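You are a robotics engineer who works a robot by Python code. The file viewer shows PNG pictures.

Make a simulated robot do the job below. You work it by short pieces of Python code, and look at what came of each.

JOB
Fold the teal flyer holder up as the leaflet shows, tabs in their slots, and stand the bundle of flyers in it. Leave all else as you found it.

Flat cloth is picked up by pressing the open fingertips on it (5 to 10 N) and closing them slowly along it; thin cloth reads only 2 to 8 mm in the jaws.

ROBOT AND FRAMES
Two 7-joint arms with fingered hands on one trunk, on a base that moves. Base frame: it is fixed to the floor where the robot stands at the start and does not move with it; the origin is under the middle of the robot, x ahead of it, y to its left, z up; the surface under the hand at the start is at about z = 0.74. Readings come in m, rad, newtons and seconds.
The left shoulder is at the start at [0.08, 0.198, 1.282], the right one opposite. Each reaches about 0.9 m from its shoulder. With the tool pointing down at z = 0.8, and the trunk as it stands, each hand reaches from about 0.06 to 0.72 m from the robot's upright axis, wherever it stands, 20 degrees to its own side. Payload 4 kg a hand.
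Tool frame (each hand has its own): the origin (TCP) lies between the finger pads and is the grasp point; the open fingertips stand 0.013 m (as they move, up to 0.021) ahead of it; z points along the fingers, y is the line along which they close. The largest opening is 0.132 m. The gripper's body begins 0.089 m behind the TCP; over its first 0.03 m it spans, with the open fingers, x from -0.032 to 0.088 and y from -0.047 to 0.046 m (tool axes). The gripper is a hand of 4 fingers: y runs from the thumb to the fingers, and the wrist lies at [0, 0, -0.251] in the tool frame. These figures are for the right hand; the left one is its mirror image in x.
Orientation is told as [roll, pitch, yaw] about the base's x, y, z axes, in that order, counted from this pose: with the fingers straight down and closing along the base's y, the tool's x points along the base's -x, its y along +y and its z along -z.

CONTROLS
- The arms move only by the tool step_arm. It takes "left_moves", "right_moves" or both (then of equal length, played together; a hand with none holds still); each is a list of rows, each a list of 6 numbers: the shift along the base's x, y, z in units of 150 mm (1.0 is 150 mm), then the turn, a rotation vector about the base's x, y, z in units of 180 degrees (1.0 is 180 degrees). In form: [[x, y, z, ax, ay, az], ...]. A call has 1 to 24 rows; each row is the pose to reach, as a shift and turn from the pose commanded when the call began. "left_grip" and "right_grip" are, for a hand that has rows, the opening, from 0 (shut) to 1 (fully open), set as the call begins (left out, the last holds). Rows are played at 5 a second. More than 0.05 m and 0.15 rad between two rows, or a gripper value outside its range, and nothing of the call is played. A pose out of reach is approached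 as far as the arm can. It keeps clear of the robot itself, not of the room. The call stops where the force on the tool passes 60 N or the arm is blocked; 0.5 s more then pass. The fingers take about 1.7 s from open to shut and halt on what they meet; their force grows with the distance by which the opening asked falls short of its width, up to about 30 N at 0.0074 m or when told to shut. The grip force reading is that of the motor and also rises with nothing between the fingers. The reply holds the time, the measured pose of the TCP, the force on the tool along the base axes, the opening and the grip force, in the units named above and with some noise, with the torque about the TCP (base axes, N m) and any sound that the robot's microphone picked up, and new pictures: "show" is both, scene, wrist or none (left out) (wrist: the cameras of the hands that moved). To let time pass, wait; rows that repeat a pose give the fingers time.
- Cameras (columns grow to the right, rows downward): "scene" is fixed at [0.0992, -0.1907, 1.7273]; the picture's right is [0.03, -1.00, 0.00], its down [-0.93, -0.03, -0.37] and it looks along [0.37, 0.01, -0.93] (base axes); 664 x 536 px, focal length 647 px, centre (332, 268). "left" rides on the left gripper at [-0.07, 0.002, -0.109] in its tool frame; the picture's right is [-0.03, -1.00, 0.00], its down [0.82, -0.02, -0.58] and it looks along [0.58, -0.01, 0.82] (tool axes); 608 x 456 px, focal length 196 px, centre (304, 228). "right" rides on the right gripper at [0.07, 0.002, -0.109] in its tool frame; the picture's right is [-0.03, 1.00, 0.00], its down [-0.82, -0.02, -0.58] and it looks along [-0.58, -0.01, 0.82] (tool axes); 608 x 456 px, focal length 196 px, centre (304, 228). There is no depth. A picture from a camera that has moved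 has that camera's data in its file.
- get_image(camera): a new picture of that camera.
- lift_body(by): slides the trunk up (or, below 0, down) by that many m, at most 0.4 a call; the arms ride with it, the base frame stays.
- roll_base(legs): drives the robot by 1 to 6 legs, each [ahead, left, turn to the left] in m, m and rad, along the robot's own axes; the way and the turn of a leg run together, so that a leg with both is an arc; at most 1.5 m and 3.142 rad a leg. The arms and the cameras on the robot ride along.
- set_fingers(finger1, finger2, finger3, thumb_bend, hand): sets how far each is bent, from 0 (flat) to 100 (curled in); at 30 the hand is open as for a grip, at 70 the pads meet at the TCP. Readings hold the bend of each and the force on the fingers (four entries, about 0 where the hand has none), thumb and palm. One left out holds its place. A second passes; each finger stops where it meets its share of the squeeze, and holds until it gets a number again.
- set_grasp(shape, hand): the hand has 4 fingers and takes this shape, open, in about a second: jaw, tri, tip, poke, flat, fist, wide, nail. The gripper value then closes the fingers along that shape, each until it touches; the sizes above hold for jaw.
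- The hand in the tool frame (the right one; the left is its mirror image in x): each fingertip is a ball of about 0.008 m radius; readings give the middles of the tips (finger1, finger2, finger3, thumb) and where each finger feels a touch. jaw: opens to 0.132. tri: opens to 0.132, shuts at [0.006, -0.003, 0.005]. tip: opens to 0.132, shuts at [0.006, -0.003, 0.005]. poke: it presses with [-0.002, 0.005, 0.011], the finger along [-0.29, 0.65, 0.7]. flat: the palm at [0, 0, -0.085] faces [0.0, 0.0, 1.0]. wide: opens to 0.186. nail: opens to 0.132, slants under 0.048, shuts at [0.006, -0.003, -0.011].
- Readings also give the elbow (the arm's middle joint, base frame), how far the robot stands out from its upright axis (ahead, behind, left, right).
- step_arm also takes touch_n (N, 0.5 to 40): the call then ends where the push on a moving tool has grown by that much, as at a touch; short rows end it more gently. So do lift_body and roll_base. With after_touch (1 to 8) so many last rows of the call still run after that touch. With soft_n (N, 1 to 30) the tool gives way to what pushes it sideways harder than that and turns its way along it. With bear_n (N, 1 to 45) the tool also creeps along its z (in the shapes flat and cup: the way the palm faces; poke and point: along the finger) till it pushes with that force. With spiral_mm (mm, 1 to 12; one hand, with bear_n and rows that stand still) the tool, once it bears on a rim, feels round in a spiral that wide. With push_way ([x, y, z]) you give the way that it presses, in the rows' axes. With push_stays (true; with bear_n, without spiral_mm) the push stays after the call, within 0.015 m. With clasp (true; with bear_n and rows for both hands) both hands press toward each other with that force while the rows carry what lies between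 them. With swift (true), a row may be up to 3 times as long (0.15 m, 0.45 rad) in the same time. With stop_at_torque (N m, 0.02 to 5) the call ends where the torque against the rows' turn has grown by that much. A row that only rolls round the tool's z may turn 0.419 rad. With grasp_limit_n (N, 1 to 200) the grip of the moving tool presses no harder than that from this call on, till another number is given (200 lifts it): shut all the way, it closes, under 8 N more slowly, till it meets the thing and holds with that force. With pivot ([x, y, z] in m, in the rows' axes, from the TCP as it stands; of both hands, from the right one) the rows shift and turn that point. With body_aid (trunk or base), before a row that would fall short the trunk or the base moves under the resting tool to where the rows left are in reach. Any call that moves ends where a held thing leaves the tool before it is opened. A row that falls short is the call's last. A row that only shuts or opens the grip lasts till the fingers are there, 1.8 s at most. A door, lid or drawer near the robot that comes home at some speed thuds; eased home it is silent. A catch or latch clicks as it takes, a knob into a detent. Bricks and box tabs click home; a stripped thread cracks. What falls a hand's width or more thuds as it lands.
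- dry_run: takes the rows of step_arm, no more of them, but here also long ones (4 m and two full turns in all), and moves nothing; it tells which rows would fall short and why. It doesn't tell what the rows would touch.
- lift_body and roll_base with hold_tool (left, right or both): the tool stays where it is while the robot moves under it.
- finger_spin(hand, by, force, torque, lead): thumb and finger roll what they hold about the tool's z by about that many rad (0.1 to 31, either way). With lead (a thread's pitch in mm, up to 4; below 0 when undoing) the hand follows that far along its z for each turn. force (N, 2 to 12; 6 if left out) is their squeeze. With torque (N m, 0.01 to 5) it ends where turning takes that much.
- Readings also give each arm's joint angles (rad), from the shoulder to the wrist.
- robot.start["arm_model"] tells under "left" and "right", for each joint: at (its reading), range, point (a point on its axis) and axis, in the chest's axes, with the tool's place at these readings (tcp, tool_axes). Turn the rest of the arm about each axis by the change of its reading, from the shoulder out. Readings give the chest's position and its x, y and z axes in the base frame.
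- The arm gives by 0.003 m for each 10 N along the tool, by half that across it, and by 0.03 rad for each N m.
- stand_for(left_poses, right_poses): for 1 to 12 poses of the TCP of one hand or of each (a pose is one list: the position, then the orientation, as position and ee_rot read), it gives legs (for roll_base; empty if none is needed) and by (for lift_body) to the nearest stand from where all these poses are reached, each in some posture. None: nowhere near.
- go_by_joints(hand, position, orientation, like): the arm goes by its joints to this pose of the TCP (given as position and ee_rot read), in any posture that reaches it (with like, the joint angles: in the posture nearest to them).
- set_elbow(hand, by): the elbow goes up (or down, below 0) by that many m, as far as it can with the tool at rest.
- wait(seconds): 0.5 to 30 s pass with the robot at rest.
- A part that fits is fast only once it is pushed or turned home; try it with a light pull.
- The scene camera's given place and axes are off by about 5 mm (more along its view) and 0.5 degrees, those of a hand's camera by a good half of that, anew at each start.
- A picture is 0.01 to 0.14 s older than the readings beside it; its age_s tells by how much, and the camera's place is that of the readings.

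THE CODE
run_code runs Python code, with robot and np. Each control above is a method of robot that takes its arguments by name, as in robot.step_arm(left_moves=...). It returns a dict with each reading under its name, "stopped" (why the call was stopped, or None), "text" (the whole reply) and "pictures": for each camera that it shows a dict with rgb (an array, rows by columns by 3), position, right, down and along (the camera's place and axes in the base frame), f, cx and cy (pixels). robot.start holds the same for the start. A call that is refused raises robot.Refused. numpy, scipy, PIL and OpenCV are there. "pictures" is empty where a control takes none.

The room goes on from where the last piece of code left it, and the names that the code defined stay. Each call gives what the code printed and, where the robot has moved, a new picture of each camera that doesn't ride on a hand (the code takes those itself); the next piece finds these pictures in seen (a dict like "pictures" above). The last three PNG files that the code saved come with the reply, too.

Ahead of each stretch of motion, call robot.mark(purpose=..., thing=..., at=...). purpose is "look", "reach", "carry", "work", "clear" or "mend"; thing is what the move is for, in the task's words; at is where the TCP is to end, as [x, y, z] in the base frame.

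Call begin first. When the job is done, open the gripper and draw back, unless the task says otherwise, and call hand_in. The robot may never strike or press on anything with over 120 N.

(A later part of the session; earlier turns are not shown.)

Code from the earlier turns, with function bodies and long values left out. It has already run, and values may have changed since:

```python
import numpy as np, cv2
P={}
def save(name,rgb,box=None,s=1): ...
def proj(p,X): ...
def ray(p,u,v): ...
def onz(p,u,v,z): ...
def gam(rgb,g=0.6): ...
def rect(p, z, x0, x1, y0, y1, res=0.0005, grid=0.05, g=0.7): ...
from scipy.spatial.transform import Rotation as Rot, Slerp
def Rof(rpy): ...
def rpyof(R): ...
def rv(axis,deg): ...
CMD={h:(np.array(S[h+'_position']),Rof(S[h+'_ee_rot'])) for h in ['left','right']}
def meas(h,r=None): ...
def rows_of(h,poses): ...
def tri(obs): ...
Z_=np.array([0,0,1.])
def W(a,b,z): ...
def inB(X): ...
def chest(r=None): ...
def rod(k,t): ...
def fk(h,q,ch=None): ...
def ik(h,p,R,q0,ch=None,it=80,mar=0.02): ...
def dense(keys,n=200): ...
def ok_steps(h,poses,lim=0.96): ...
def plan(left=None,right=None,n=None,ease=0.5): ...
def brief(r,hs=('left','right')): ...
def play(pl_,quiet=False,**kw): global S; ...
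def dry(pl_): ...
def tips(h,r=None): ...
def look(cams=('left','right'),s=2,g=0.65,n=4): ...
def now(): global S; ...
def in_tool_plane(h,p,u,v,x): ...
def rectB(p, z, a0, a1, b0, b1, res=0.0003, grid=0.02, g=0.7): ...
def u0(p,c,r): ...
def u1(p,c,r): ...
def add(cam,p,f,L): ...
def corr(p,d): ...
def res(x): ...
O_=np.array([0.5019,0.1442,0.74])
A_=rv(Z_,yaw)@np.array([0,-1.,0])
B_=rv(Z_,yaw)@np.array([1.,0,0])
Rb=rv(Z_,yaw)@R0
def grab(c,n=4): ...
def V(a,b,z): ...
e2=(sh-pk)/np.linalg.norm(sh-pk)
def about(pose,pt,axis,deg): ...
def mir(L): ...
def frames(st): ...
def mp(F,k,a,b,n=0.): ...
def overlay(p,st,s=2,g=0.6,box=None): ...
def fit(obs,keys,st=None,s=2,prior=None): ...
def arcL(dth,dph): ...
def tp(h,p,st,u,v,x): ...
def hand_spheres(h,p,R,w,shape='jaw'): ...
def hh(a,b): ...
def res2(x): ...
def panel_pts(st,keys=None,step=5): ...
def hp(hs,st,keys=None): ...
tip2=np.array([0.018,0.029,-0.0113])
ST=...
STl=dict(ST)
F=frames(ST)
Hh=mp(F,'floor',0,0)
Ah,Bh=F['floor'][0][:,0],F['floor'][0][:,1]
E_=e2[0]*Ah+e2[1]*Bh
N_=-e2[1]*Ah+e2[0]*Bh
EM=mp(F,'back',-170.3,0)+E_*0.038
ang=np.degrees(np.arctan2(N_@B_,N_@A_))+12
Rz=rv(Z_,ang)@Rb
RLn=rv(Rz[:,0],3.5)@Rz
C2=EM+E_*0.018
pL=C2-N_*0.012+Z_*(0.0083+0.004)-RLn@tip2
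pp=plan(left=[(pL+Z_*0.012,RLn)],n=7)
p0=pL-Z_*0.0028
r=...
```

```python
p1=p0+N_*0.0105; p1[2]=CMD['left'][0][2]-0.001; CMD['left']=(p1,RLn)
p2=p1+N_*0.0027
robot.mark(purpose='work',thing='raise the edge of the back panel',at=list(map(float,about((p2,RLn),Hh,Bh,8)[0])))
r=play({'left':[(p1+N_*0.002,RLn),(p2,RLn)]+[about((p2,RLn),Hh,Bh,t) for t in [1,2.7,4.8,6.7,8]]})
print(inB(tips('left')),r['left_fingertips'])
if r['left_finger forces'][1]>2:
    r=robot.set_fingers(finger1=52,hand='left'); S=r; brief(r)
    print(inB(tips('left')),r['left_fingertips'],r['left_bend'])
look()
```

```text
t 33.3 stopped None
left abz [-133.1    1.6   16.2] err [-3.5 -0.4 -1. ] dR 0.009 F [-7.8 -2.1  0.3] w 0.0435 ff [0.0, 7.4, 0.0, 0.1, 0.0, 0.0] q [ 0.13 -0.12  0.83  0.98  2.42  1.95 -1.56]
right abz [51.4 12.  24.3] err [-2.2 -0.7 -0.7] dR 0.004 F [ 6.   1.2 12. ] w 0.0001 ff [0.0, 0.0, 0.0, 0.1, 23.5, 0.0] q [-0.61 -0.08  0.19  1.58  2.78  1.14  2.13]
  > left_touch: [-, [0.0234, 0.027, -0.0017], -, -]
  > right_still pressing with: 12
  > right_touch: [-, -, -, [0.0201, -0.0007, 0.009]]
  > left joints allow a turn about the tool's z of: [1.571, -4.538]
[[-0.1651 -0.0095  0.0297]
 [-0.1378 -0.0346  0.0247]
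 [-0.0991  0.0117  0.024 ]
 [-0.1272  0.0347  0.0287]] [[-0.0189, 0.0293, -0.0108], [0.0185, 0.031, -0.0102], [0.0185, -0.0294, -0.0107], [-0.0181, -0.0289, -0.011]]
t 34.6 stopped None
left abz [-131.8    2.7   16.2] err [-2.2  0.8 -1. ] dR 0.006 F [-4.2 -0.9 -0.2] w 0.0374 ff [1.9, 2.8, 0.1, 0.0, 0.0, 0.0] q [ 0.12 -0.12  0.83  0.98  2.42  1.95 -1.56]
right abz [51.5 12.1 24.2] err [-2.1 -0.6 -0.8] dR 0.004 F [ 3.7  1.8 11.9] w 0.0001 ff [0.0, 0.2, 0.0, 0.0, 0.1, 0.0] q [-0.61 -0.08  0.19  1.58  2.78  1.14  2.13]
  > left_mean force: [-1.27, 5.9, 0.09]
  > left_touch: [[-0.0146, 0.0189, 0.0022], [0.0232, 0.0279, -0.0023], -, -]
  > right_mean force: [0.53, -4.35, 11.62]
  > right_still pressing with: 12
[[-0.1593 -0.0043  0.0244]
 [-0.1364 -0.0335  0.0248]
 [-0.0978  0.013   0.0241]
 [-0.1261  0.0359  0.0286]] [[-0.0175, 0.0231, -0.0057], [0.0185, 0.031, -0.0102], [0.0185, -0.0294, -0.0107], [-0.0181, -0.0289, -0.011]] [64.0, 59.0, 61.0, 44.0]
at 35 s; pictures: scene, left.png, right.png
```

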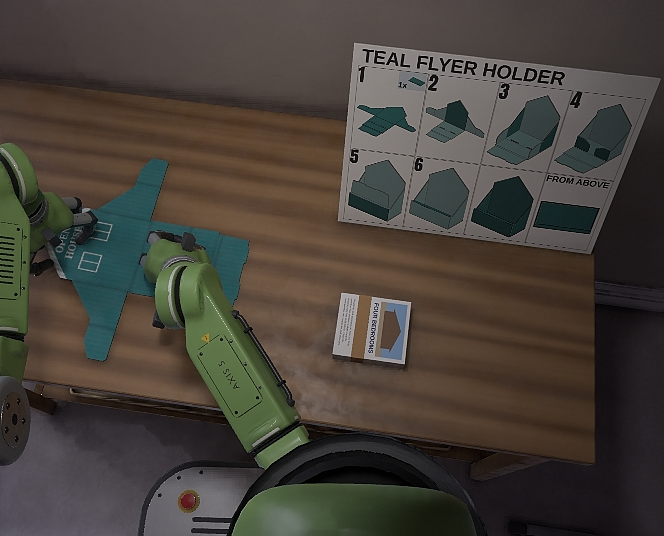

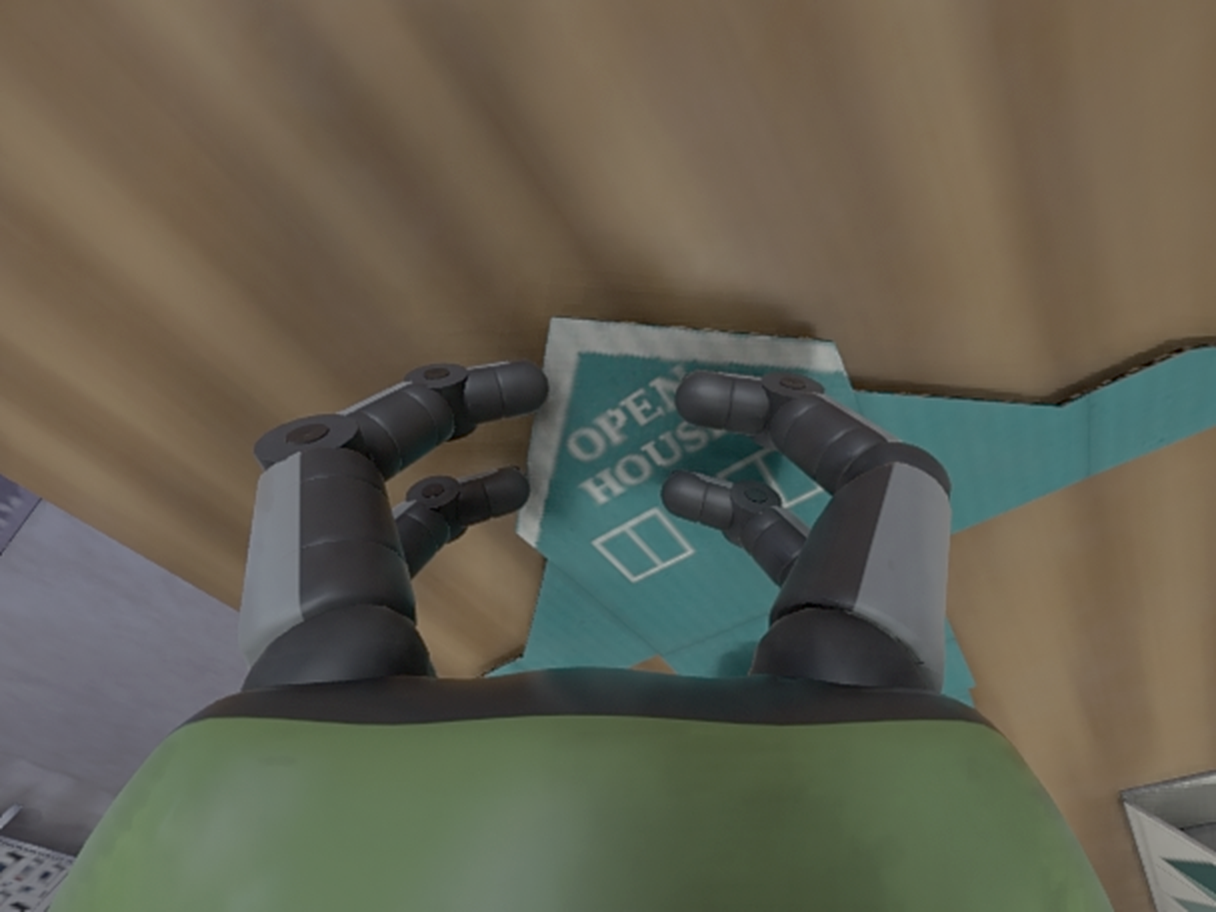

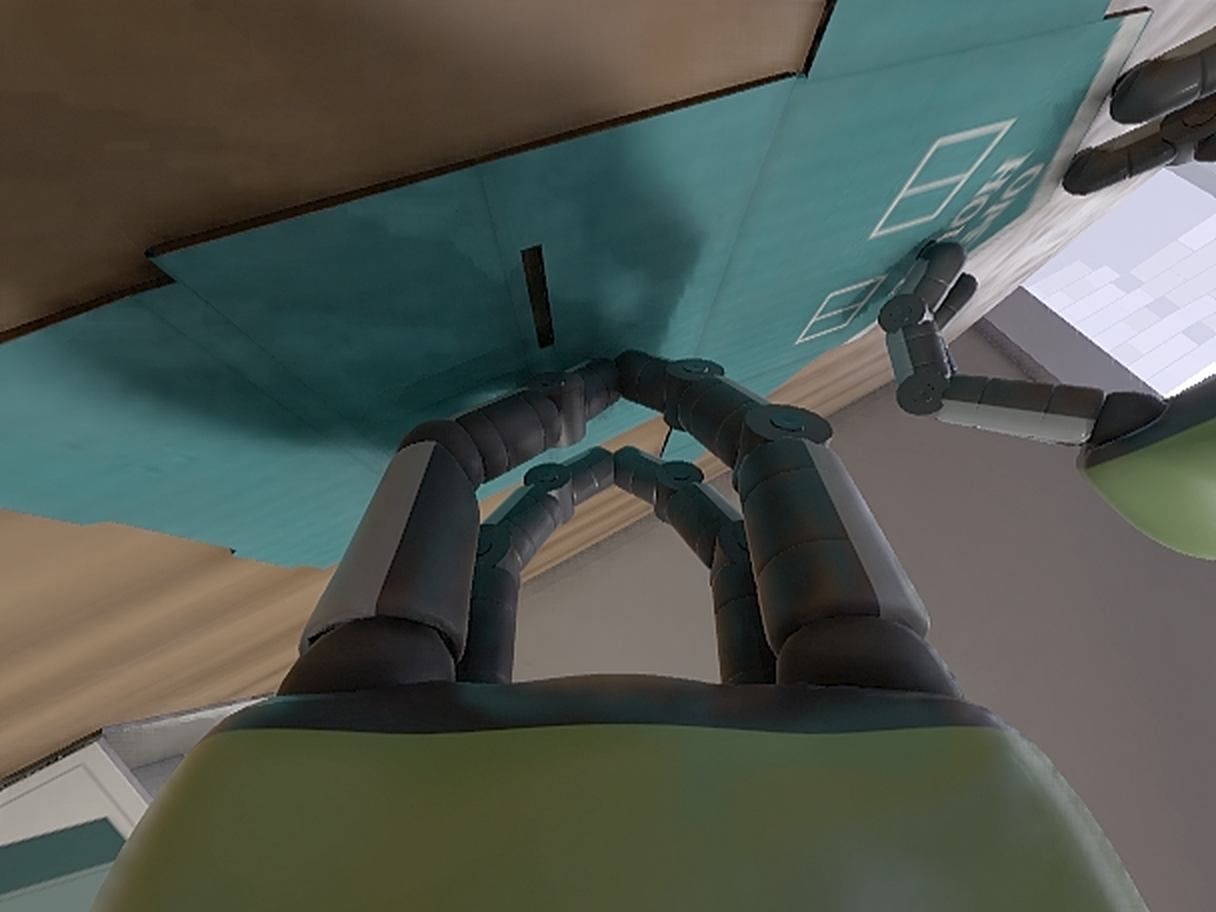

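```python
r=robot.set_fingers(finger1=30,hand='left'); S=r; brief(r)
print(inB(tips('left')),r['left_fingertips'],r['left_bend'])
look()
```

```text
t 35.9 stopped None
left abz [-129.6    2.5   16.8] err [ 0.1  0.5 -0.4] dR 0.007 F [ 0.  -0.4 -0.2] w 0.0531 ff [0.0, 0.0, 0.0, 0.1, 0.0, 0.1] q [ 0.12 -0.12  0.83  0.98  2.42  1.96 -1.56]
right abz [51.5 12.1 24.2] err [-2.1 -0.6 -0.8] dR 0.002 F [ 2.1  0.3 12. ] w 0.0001 ff [0.0, 0.0, 0.0, 0.1, 0.1, 0.1] q [-0.61 -0.08  0.19  1.58  2.78  1.13  2.13]
  > left_mean force: [-0.03, 0.55, -0.44]
  > right_mean force: [1.17, -2.75, 11.38]
  > right_still pressing with: 12
[[-0.1678 -0.0153  0.0181]
 [-0.1309 -0.0305  0.026 ]
 [-0.0956  0.0128  0.0247]
 [-0.124   0.0356  0.0293]] [[-0.0182, 0.038, 0.0016], [0.0188, 0.0265, -0.0109], [0.0185, -0.0294, -0.0107], [-0.0181, -0.0289, -0.011]] [53.0, 63.0, 61.0, 44.0]
at 36 s; pictures: scene, left.png, right.png
```

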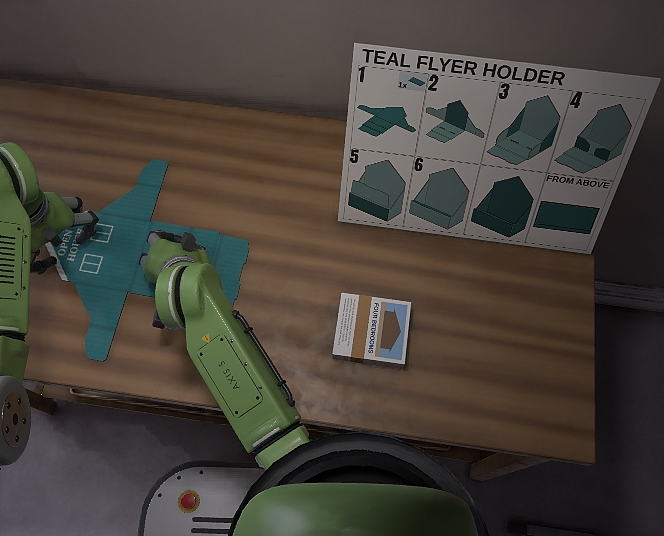

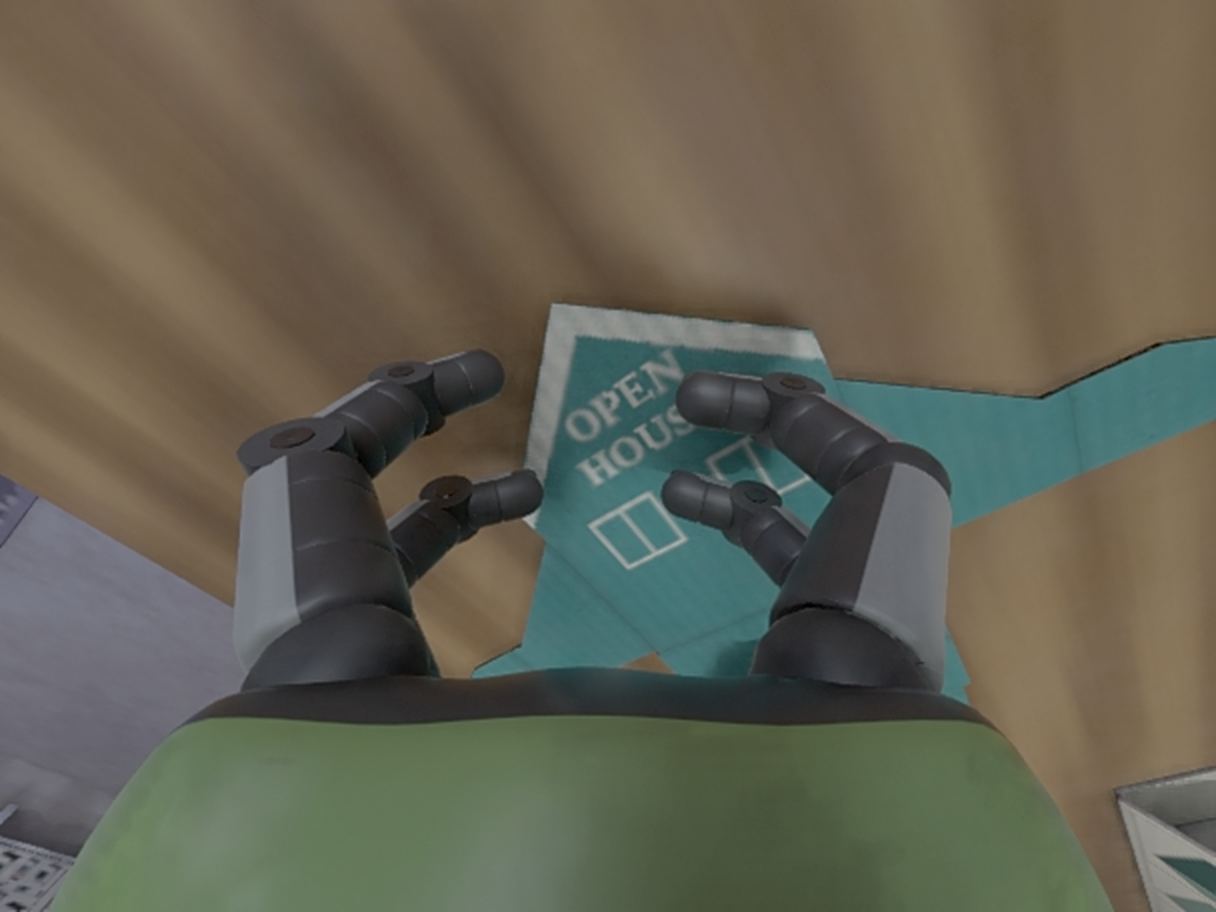

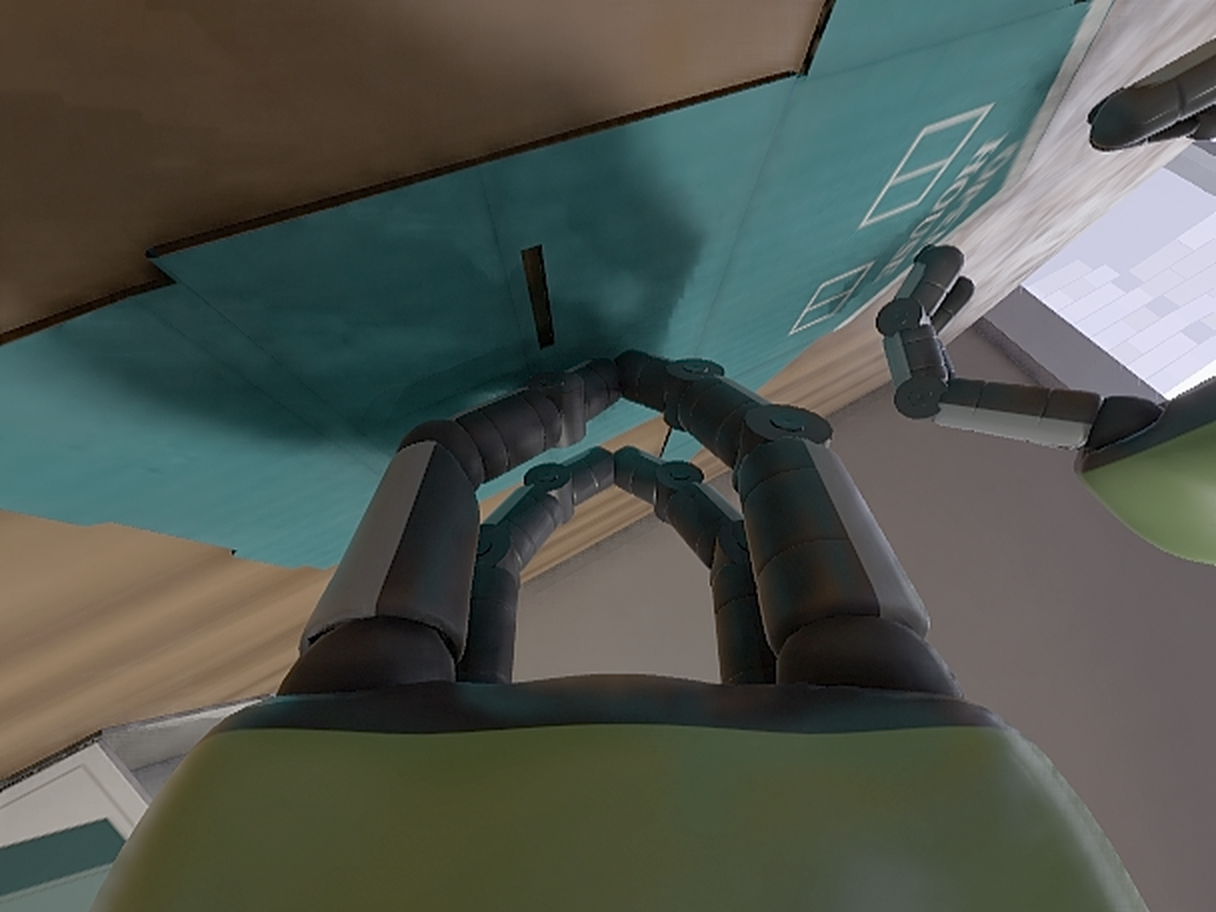

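```python
robot.mark(purpose='mend',thing='roof edge of the back panel',at=list(map(float,meas('left')[0])))
r=robot.set_fingers(finger1=59,hand='left'); S=r; brief(r,('left',))
print(r['left_fingertips'],r['left_bend'])
look(('left',)); P['right']=grab('right')
ST['back']=0
STl=fit([('left','back',-170.3,0,552,304),('left','back',-114.4,64.2,811,329),('left','back',-114.4,-64.2,521,521),('left','sF',-46.5,122,1040,398),('left','floor',0,-65.7,657,654)],['da','db','dyaw'])
STr=fit([('right','floor',0,-65.7,797,73),('right','front',117.3,-65.7,149,252),('right','floor',62.3,-48,531,247),('right','floor',62.3,-16.3,547,346),
 ('right','back',-92.5,-43.5,992,104),('right','back',-61.5,-12.5,862,227),('right','back',-61.5,43.5,792,333)],['da','db','dyaw','back'])
```

```text
t 37.1 stopped None
left abz [-129.6    2.5   16.8] err [ 0.1  0.5 -0.4] dR 0.007 F [ 0.5 -0.8 -0.6] w 0.0449 ff [0.0, 0.0, 0.0, 0.1, 0.1, 0.0] q [ 0.12 -0.12  0.83  0.98  2.42  1.96 -1.56]
  > left_mean force: [0.01, -0.18, 0.1]
  > right_mean force: [0.47, -2.92, 11.19]
  > right_still pressing with: 12
[[-0.0178, 0.0281, 0.006], [0.0188, 0.0265, -0.0109], [0.0185, -0.0294, -0.0107], [-0.0181, -0.0289, -0.011]] [58.0, 63.0, 61.0, 44.0]
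{'da': 0.9, 'db': 6.8, 'dyaw': -2.8} res [ 1.2  0.2 -0.3  1.5 -0.4 -5.3 -0.8 -1.   0.9 -0.7]
{'da': -1.6, 'db': 3.8, 'dyaw': -3.0, 'back': 1.3} res [-2.9 -0.3  2.1 -0.1 -1.1 -2.  -0.5 -1.8  0.9 -0.  -2.3  0.1 -1.7  0.2]
at 37 s; pictures: scene, left.png
```

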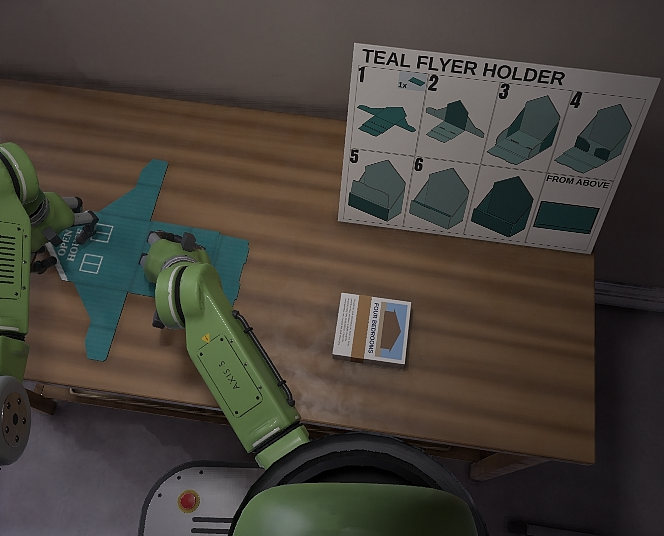

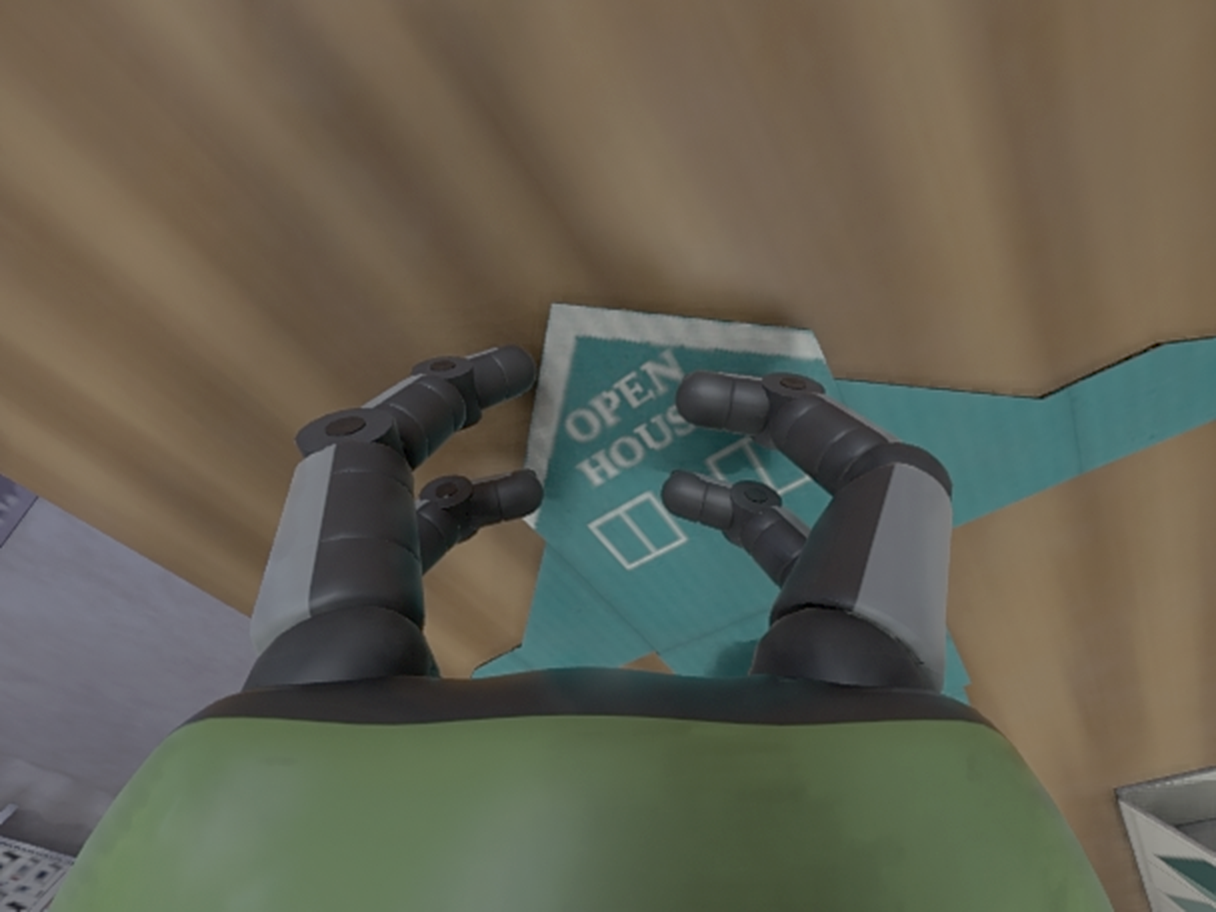

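```python
ST.update(da=STl['da'],db=STl['db'],dyaw=STl['dyaw'],back=0)
F=frames(ST); Hh=mp(F,'floor',0,0); Ah,Bh=F['floor'][0][:,0],F['floor'][0][:,1]
E_=e2[0]*Ah+e2[1]*Bh; N_=-e2[1]*Ah+e2[0]*Bh
CE=mp(F,'back',-170.3,0)+E_*0.062; CE[2]=0.7395
angN=np.degrees(np.arctan2(N_@B_,N_@A_))
cN=np.array([0.0232,0.0228,-0.0024]); f1=np.array([-0.0178,0.028,0.006])
def Rrel(psi,rho,tau): return rv(Z_,angN+psi)@Rb@rv([0,1,0],-rho)@rv([1,0,0],tau)
def poseN(th,psi,rho,tau,depth,h):
    R=Rrel(psi,rho,tau); return about((CE+N_*depth+Z_*h-R@cN,R),Hh,Bh,th)
q=poseN(0,12,28,4.5,-0.007,0.0)
for t in S['left_fingertips']: X=q[0]+q[1]@np.array(t); print(inB(X),(X-CE)@N_)
print(inB(O_+q[1][:,2]))
q0=poseN(0,12,28,4.5,-0.007,0.004)
pp=plan(left=[(poseN(0,12,20,4.5,-0.007,0.014)),q0],n=6)
dry(pp)
print([hp(hand_spheres('left',*k,0.042,'nail'),ST,['back'])['back'] for k in pp['left']],[round(float(inB(k[0]+k[1]@f1)[2]),4) for k in pp['left']])
```

```text
[-0.1703 -0.0158  0.011 ] -0.019908100797473644
[-0.1391 -0.0413  0.0088] -0.011269268893989165
[-0.1022  0.0005  0.0126] 0.04360953950891551
[-0.1273  0.0207  0.03  ] 0.03640546351836505
[-0.3099  0.3594 -0.8802]
every row is in reach
left fingertips at the last pose, as now bent (base frame): [[0.504, 0.316, 0.754], [0.476, 0.287, 0.752], [0.513, 0.247, 0.755], [0.536, 0.269, 0.773]]
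[17.1, 18.1, 17.8, 16.7, 11.9, 7.6] [0.0158, 0.0177, 0.0188, 0.0194, 0.0175, 0.015]
at 37 s; pictures: scene
```

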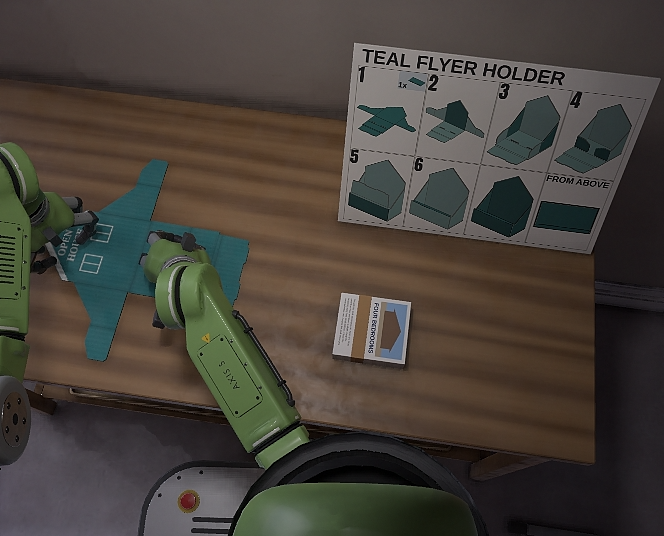

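```python
robot.mark(purpose='mend',thing='get a nail under the back panel',at=list(map(float,poseN(0,12,28,4.5,0.001,0)[0])))
r=play(pp,quiet=True); print(r['left_fingertips'],inB(tips('left')))
r=play({'left':[poseN(0,12,28,4.5,d,h) for d,h in [(-0.007,0.001),(-0.0065,0.001),(-0.005,0.001),(-0.0025,0.001),(0.0,0.001),(0.001,0.001),(0.001,0.001),(0.001,0.001)]]},bear_n=3,push_way=[0,0,-1])
print(inB(tips('left')),(tips('left')[:2]-CE)@N_,r['left_fingertips'])
look(('left',))
```

```text
[[-0.0177, 0.0271, 0.0051], [0.0188, 0.0265, -0.0109], [0.0185, -0.0294, -0.0107], [-0.0181, -0.0289, -0.011]] [[-0.1696 -0.0151  0.0156]
 [-0.1393 -0.0408  0.0124]
 [-0.1026  0.0011  0.0167]
 [-0.1279  0.021   0.0342]]
t 40.5 stopped None
left abz [-133.6   -1.8    9.7] err [0. 0. 0.] dR 0.000 F [-3.2 -0.7  2.7] w 0.0433 ff [0.0, 4.6, 0.6, 0.0, 0.0, 0.0] q [ 0.03 -0.39  0.74  1.31  2.44  1.48 -1.23]
right abz [51.7 12.1 23.9] err [-2.  -0.6 -1.1] dR 0.007 F [ 2.9  1.1 12.8] w 0.0001 ff [0.0, 0.0, 0.0, 0.0, 0.0, 0.0] q [-0.61 -0.07  0.19  1.58  2.78  1.13  2.13]
  > left_mean force: [-1.6, 3.63, 4.22]
  > left_touch: [-, [0.0224, 0.0245, -0.0039], [0.0237, -0.0237, -0.0028], -]
  > right_mean force: [1.12, -2.65, 11.47]
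  > right_still pressing with: 12
  > left joints allow a turn about the tool's z of: [1.92, -4.189]
[[-0.1652 -0.0101  0.0116]
 [-0.1364 -0.0371  0.009 ]
 [-0.0986  0.0059  0.013 ]
 [-0.1233  0.0259  0.0301]] [-0.0124 -0.0065] [[-0.0177, 0.0271, 0.0051], [0.0182, 0.0282, -0.0114], [0.018, -0.0292, -0.0109], [-0.0181, -0.0289, -0.011]]
at 41 s; pictures: scene, left.png
```

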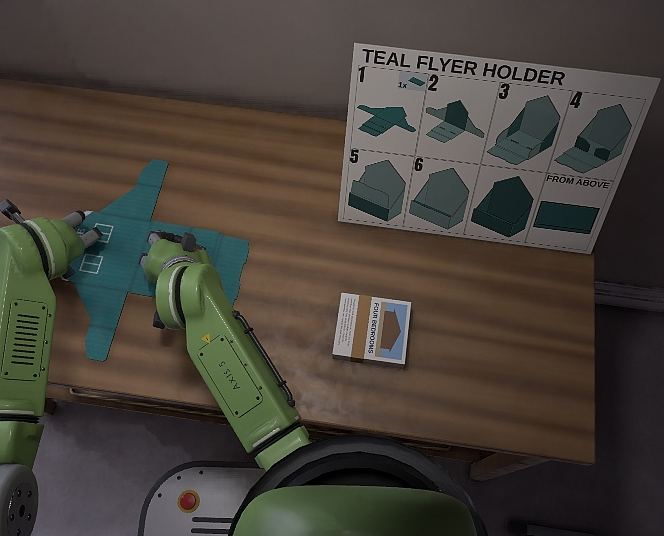

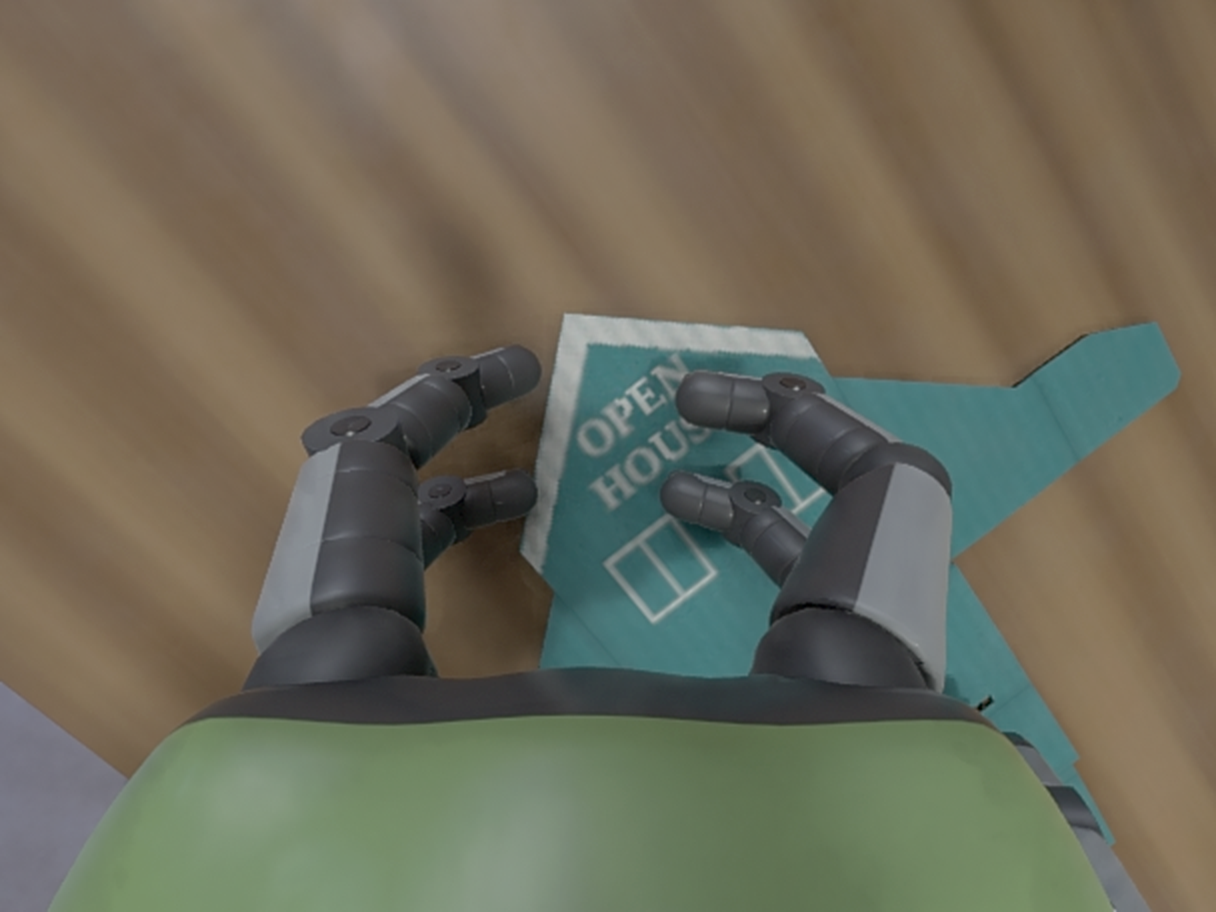

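```python
h0=CMD['left'][0][2]-0.001-poseN(0,12,28,4.5,0.001,0)[0][2]; print(h0)
CMD['left']=poseN(0,12,28,4.5,0.001,h0)
D=0.004
seq=[(0,12,28,4.5,0.003),(0,12,28,4.5,D),(1,12,27,4.8,D),(2.4,12,24,5,D),(3.8,12,20,5,D),(5.2,12,15.5,5,D),(6.4,12,11,4.7,D),(7.4,12,6.5,4.3,D),(8.1,11,2.5,4,D),(8.5,8,0.5,4,D),(8.7,4,0,4,D),(8.8,0.5,0,4,D),(8.8,-1.5,0,4,D)]
pp={'left':[poseN(*k,h0) for k in seq]}
print(ok_steps('left',pp['left']),[round(float(inB(k[0]+k[1]@f1)[2]),4) for k in pp['left']])
robot.mark(purpose='work',thing='raise the back panel onto a fingertip',at=list(map(float,pp['left'][-1][0])))
r=play(pp)
print(inB(tips('left')),r['left_fingertips'])
look()
```

```text
-0.001158674581801078
True [0.0098, 0.0098, 0.0119, 0.0137, 0.0148, 0.0155, 0.0157, 0.0153, 0.0143, 0.0138, 0.0138, 0.0138, 0.0136]
t 41.6 stopped stopped in row 4 (left hand): the held thing left the tool; the commanded pose is now the measured one
left abz [-130.9   -1.4   10.3] err [0. 0. 0.] dR 0.000 F [-1.3 -1.9  1.5] w 0.0435 ff [0.0, 2.9, 0.0, 0.0, 0.1, 0.0] q [ 0.02 -0.39  0.74  1.31  2.43  1.48 -1.24]
right abz [51.7 12.3 23.8] err [-1.9 -0.5 -1.2] dR 0.005 F [ 2.4  1.2 11.5] w 0.0001 ff [0.0, 0.0, 0.1, 0.1, 0.1, 0.0] q [-0.61 -0.07  0.19  1.58  2.78  1.13  2.13]
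  > left_touch: [-, [0.0224, 0.0261, -0.0027], -, -]
  > right_still pressing with: 12
  > left joints allow a turn about the tool's z of: [1.745, -4.189]
  > stopped in row 4 (left hand): the held thing left the tool; the commanded pose is now the measured one
[[-0.1626 -0.0095  0.0124]
 [-0.1358 -0.0381  0.0093]
 [-0.0958  0.006   0.0133]
 [-0.1203  0.0263  0.0305]] [[-0.0177, 0.0271, 0.0051], [0.018, 0.0305, -0.0109], [0.018, -0.0292, -0.0109], [-0.0181, -0.0289, -0.011]]
at 42 s; pictures: scene, left.png, right.png
```

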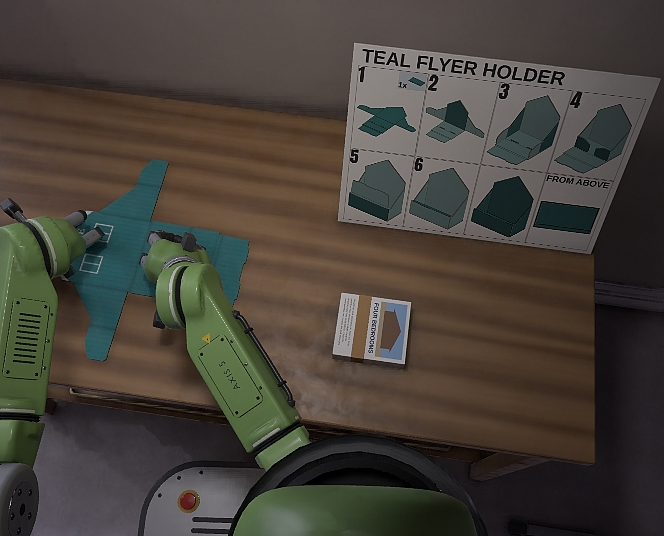

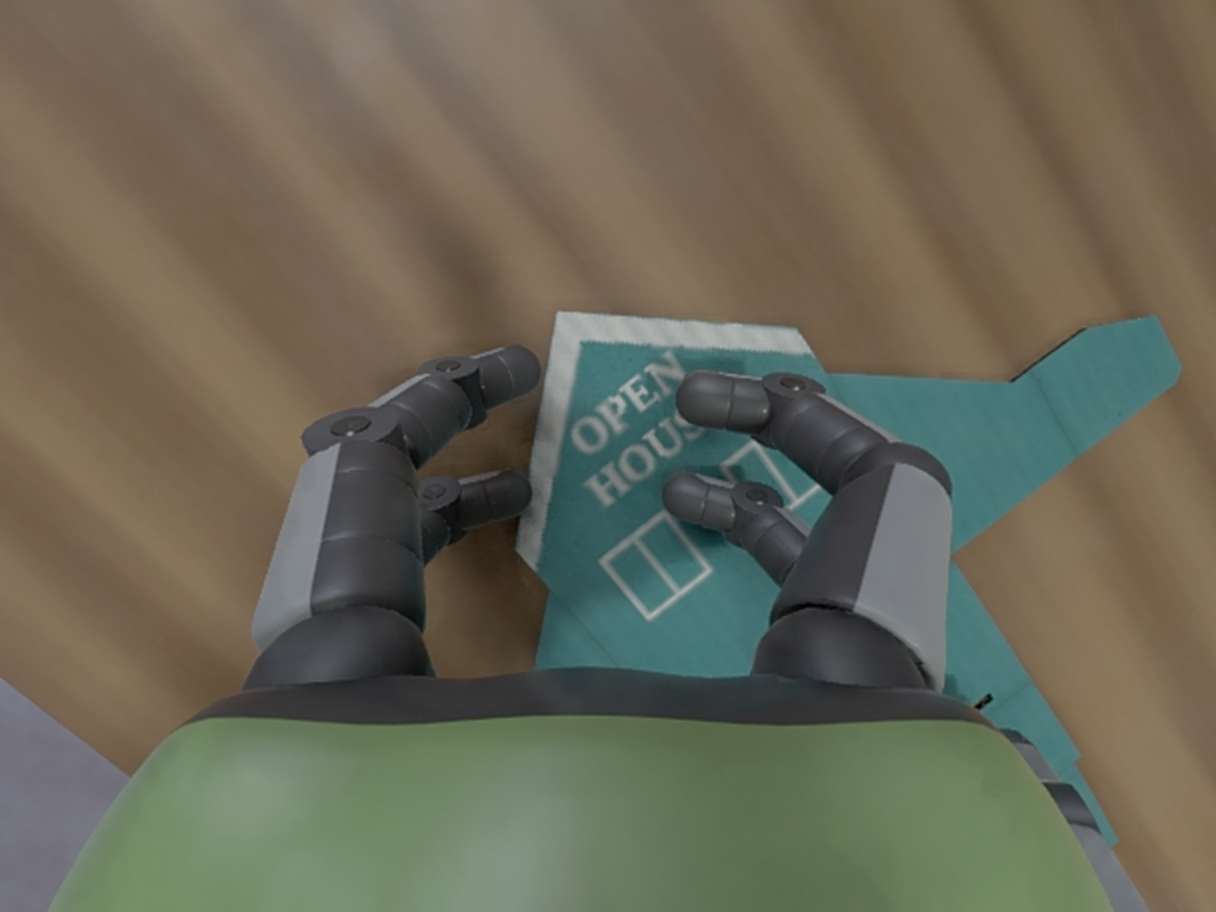

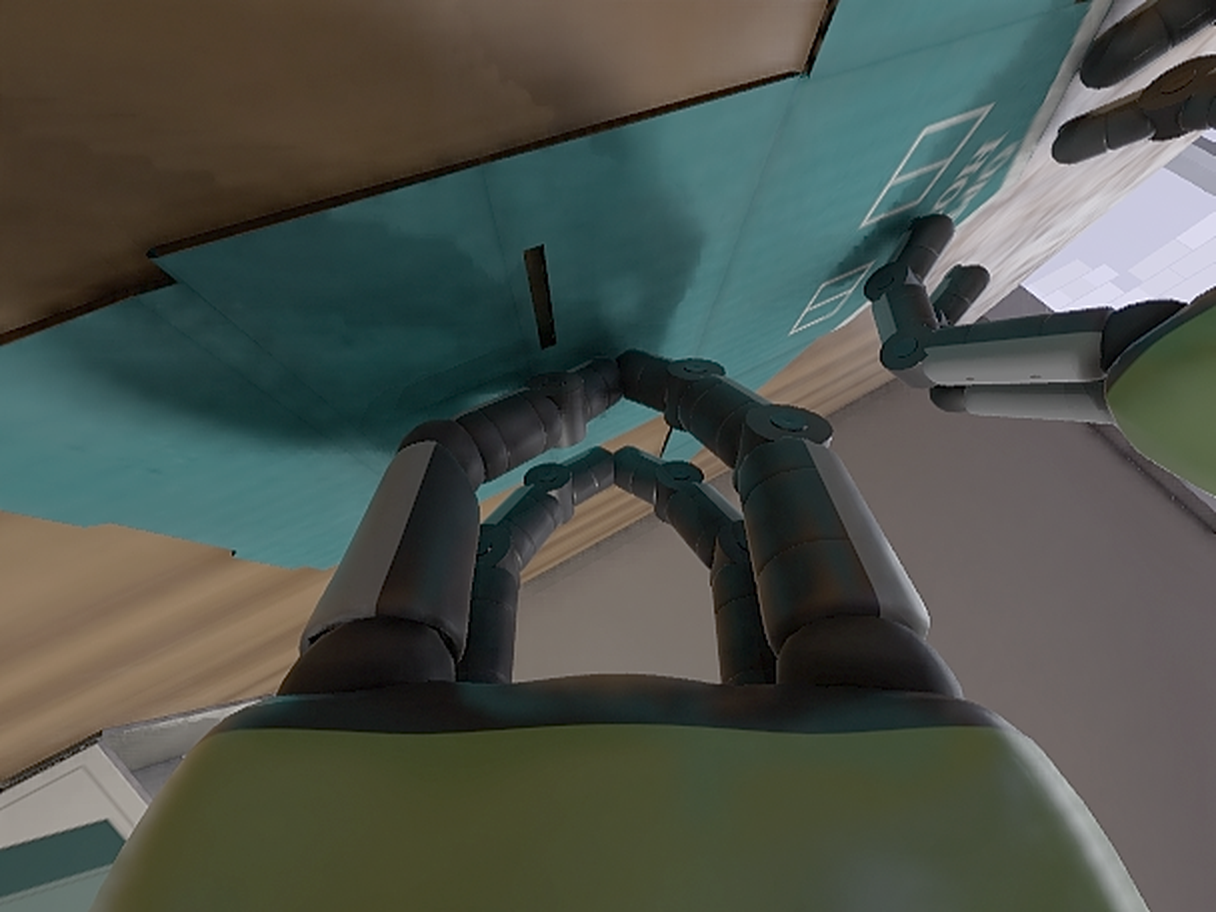

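```python
pm,Rm=meas('left')
def edge_gap(uv1,uv2,touch,nrm):
    X=[]
    for u,v in (uv1,uv2):
        o=Rm.T@(P['left']['position']-pm); d=Rm.T@ray(P['left'],u/2,v/2)
        X.append(o+d*((touch+0.001*nrm-o)@nrm)/(d@nrm))
    e=(X[1]-X[0]);L=np.linalg.norm(e);e/=L; n=np.cross(nrm,e); n*=np.sign(-n[1])
    return (touch-X[0])@n,L,(touch-X[0])@e
print('now',edge_gap((557,311),(516,549),np.array([0.0224,0.0261,-0.0027]),Rm.T@Z_))
print('earlier hold',edge_gap((551,318),(516,534),np.array([0.0232,0.0279,-0.0023]),Rrel(12,0,3.5).T@Z_))
X=pm+Rm@cN; print('nominal corner',(X-CE)@N_,(X-CE)@E_,X[2]-CE[2], Rot.from_matrix(Rm@Rrel(12,28,4.5).T).as_rotvec()*57.3)
```

```text
now (np.float64(-0.0005399802553568772), np.float64(0.08506900314186647), np.float64(0.061400416783545915))
earlier hold (np.float64(-0.0009388588410813678), np.float64(0.08545086850072278), np.float64(0.0615976784819385))
nominal corner 0.0016327243565867678 -0.0004354322529493231 0.00042398799749643334 [ 0.2244 -0.0455 -0.3309]
at 42 s; pictures: none, as the robot has not moved
```

```python
D=0.0025;h0=-0.0003; f1=np.array([-0.0177,0.0271,0.0053])
seq=[(0,13,28,4.8,D),(0,14,28,5,D),(1,15,27,5,D),(2.4,15,24,5,D),(3.8,15,20,5,D),(5.2,15,15.5,5,D),(6.4,15,11,4.7,D),(7.4,15,6.5,4.3,D),(8.1,14,2.5,4,D),(8.5,11,0.5,4,D),(8.7,7.5,0,4,D),(8.8,4.5,0,4,D),(8.8,3,0,4,D)]
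pp={'left':[poseN(*k,h0) for k in seq]}
print(ok_steps('left',pp['left']))
r=play(pp,grasp_limit_n=16)
print(inB(tips('left')),r['left_fingertips'])
look()
```

```text
True
t 44.5 stopped None
left abz [-125.     1.9   17.6] err [ 0.8  1.5 -0.3] dR 0.005 F [-0.2 -0.2 -0.5] w 0.0435 ff [0.1, 0.1, 0.0, 0.0, 0.0, 0.0] q [ 0.11 -0.13  0.85  0.97  2.41  1.96 -1.71]
right abz [52.2 14.5 24.3] err [-1.4  1.8 -0.7] dR 0.005 F [ 2.   0.2 11.3] w 0.0001 ff [0.1, 0.1, 0.0, 0.0, 0.0, 0.0] q [-0.61 -0.08  0.19  1.58  2.78  1.13  2.13]
  > right_still pressing with: 12
  > left joints allow a turn about the tool's z of: [1.396, -4.712]
[[-0.1574 -0.0025  0.0154]
 [-0.1346 -0.0313  0.0275]
 [-0.0903  0.0072  0.0254]
 [-0.1141  0.034   0.0293]] [[-0.0177, 0.0271, 0.0051], [0.0175, 0.0296, -0.0107], [0.018, -0.0292, -0.0109], [-0.0181, -0.0289, -0.011]]
at 45 s; pictures: scene, left.png, right.png
```

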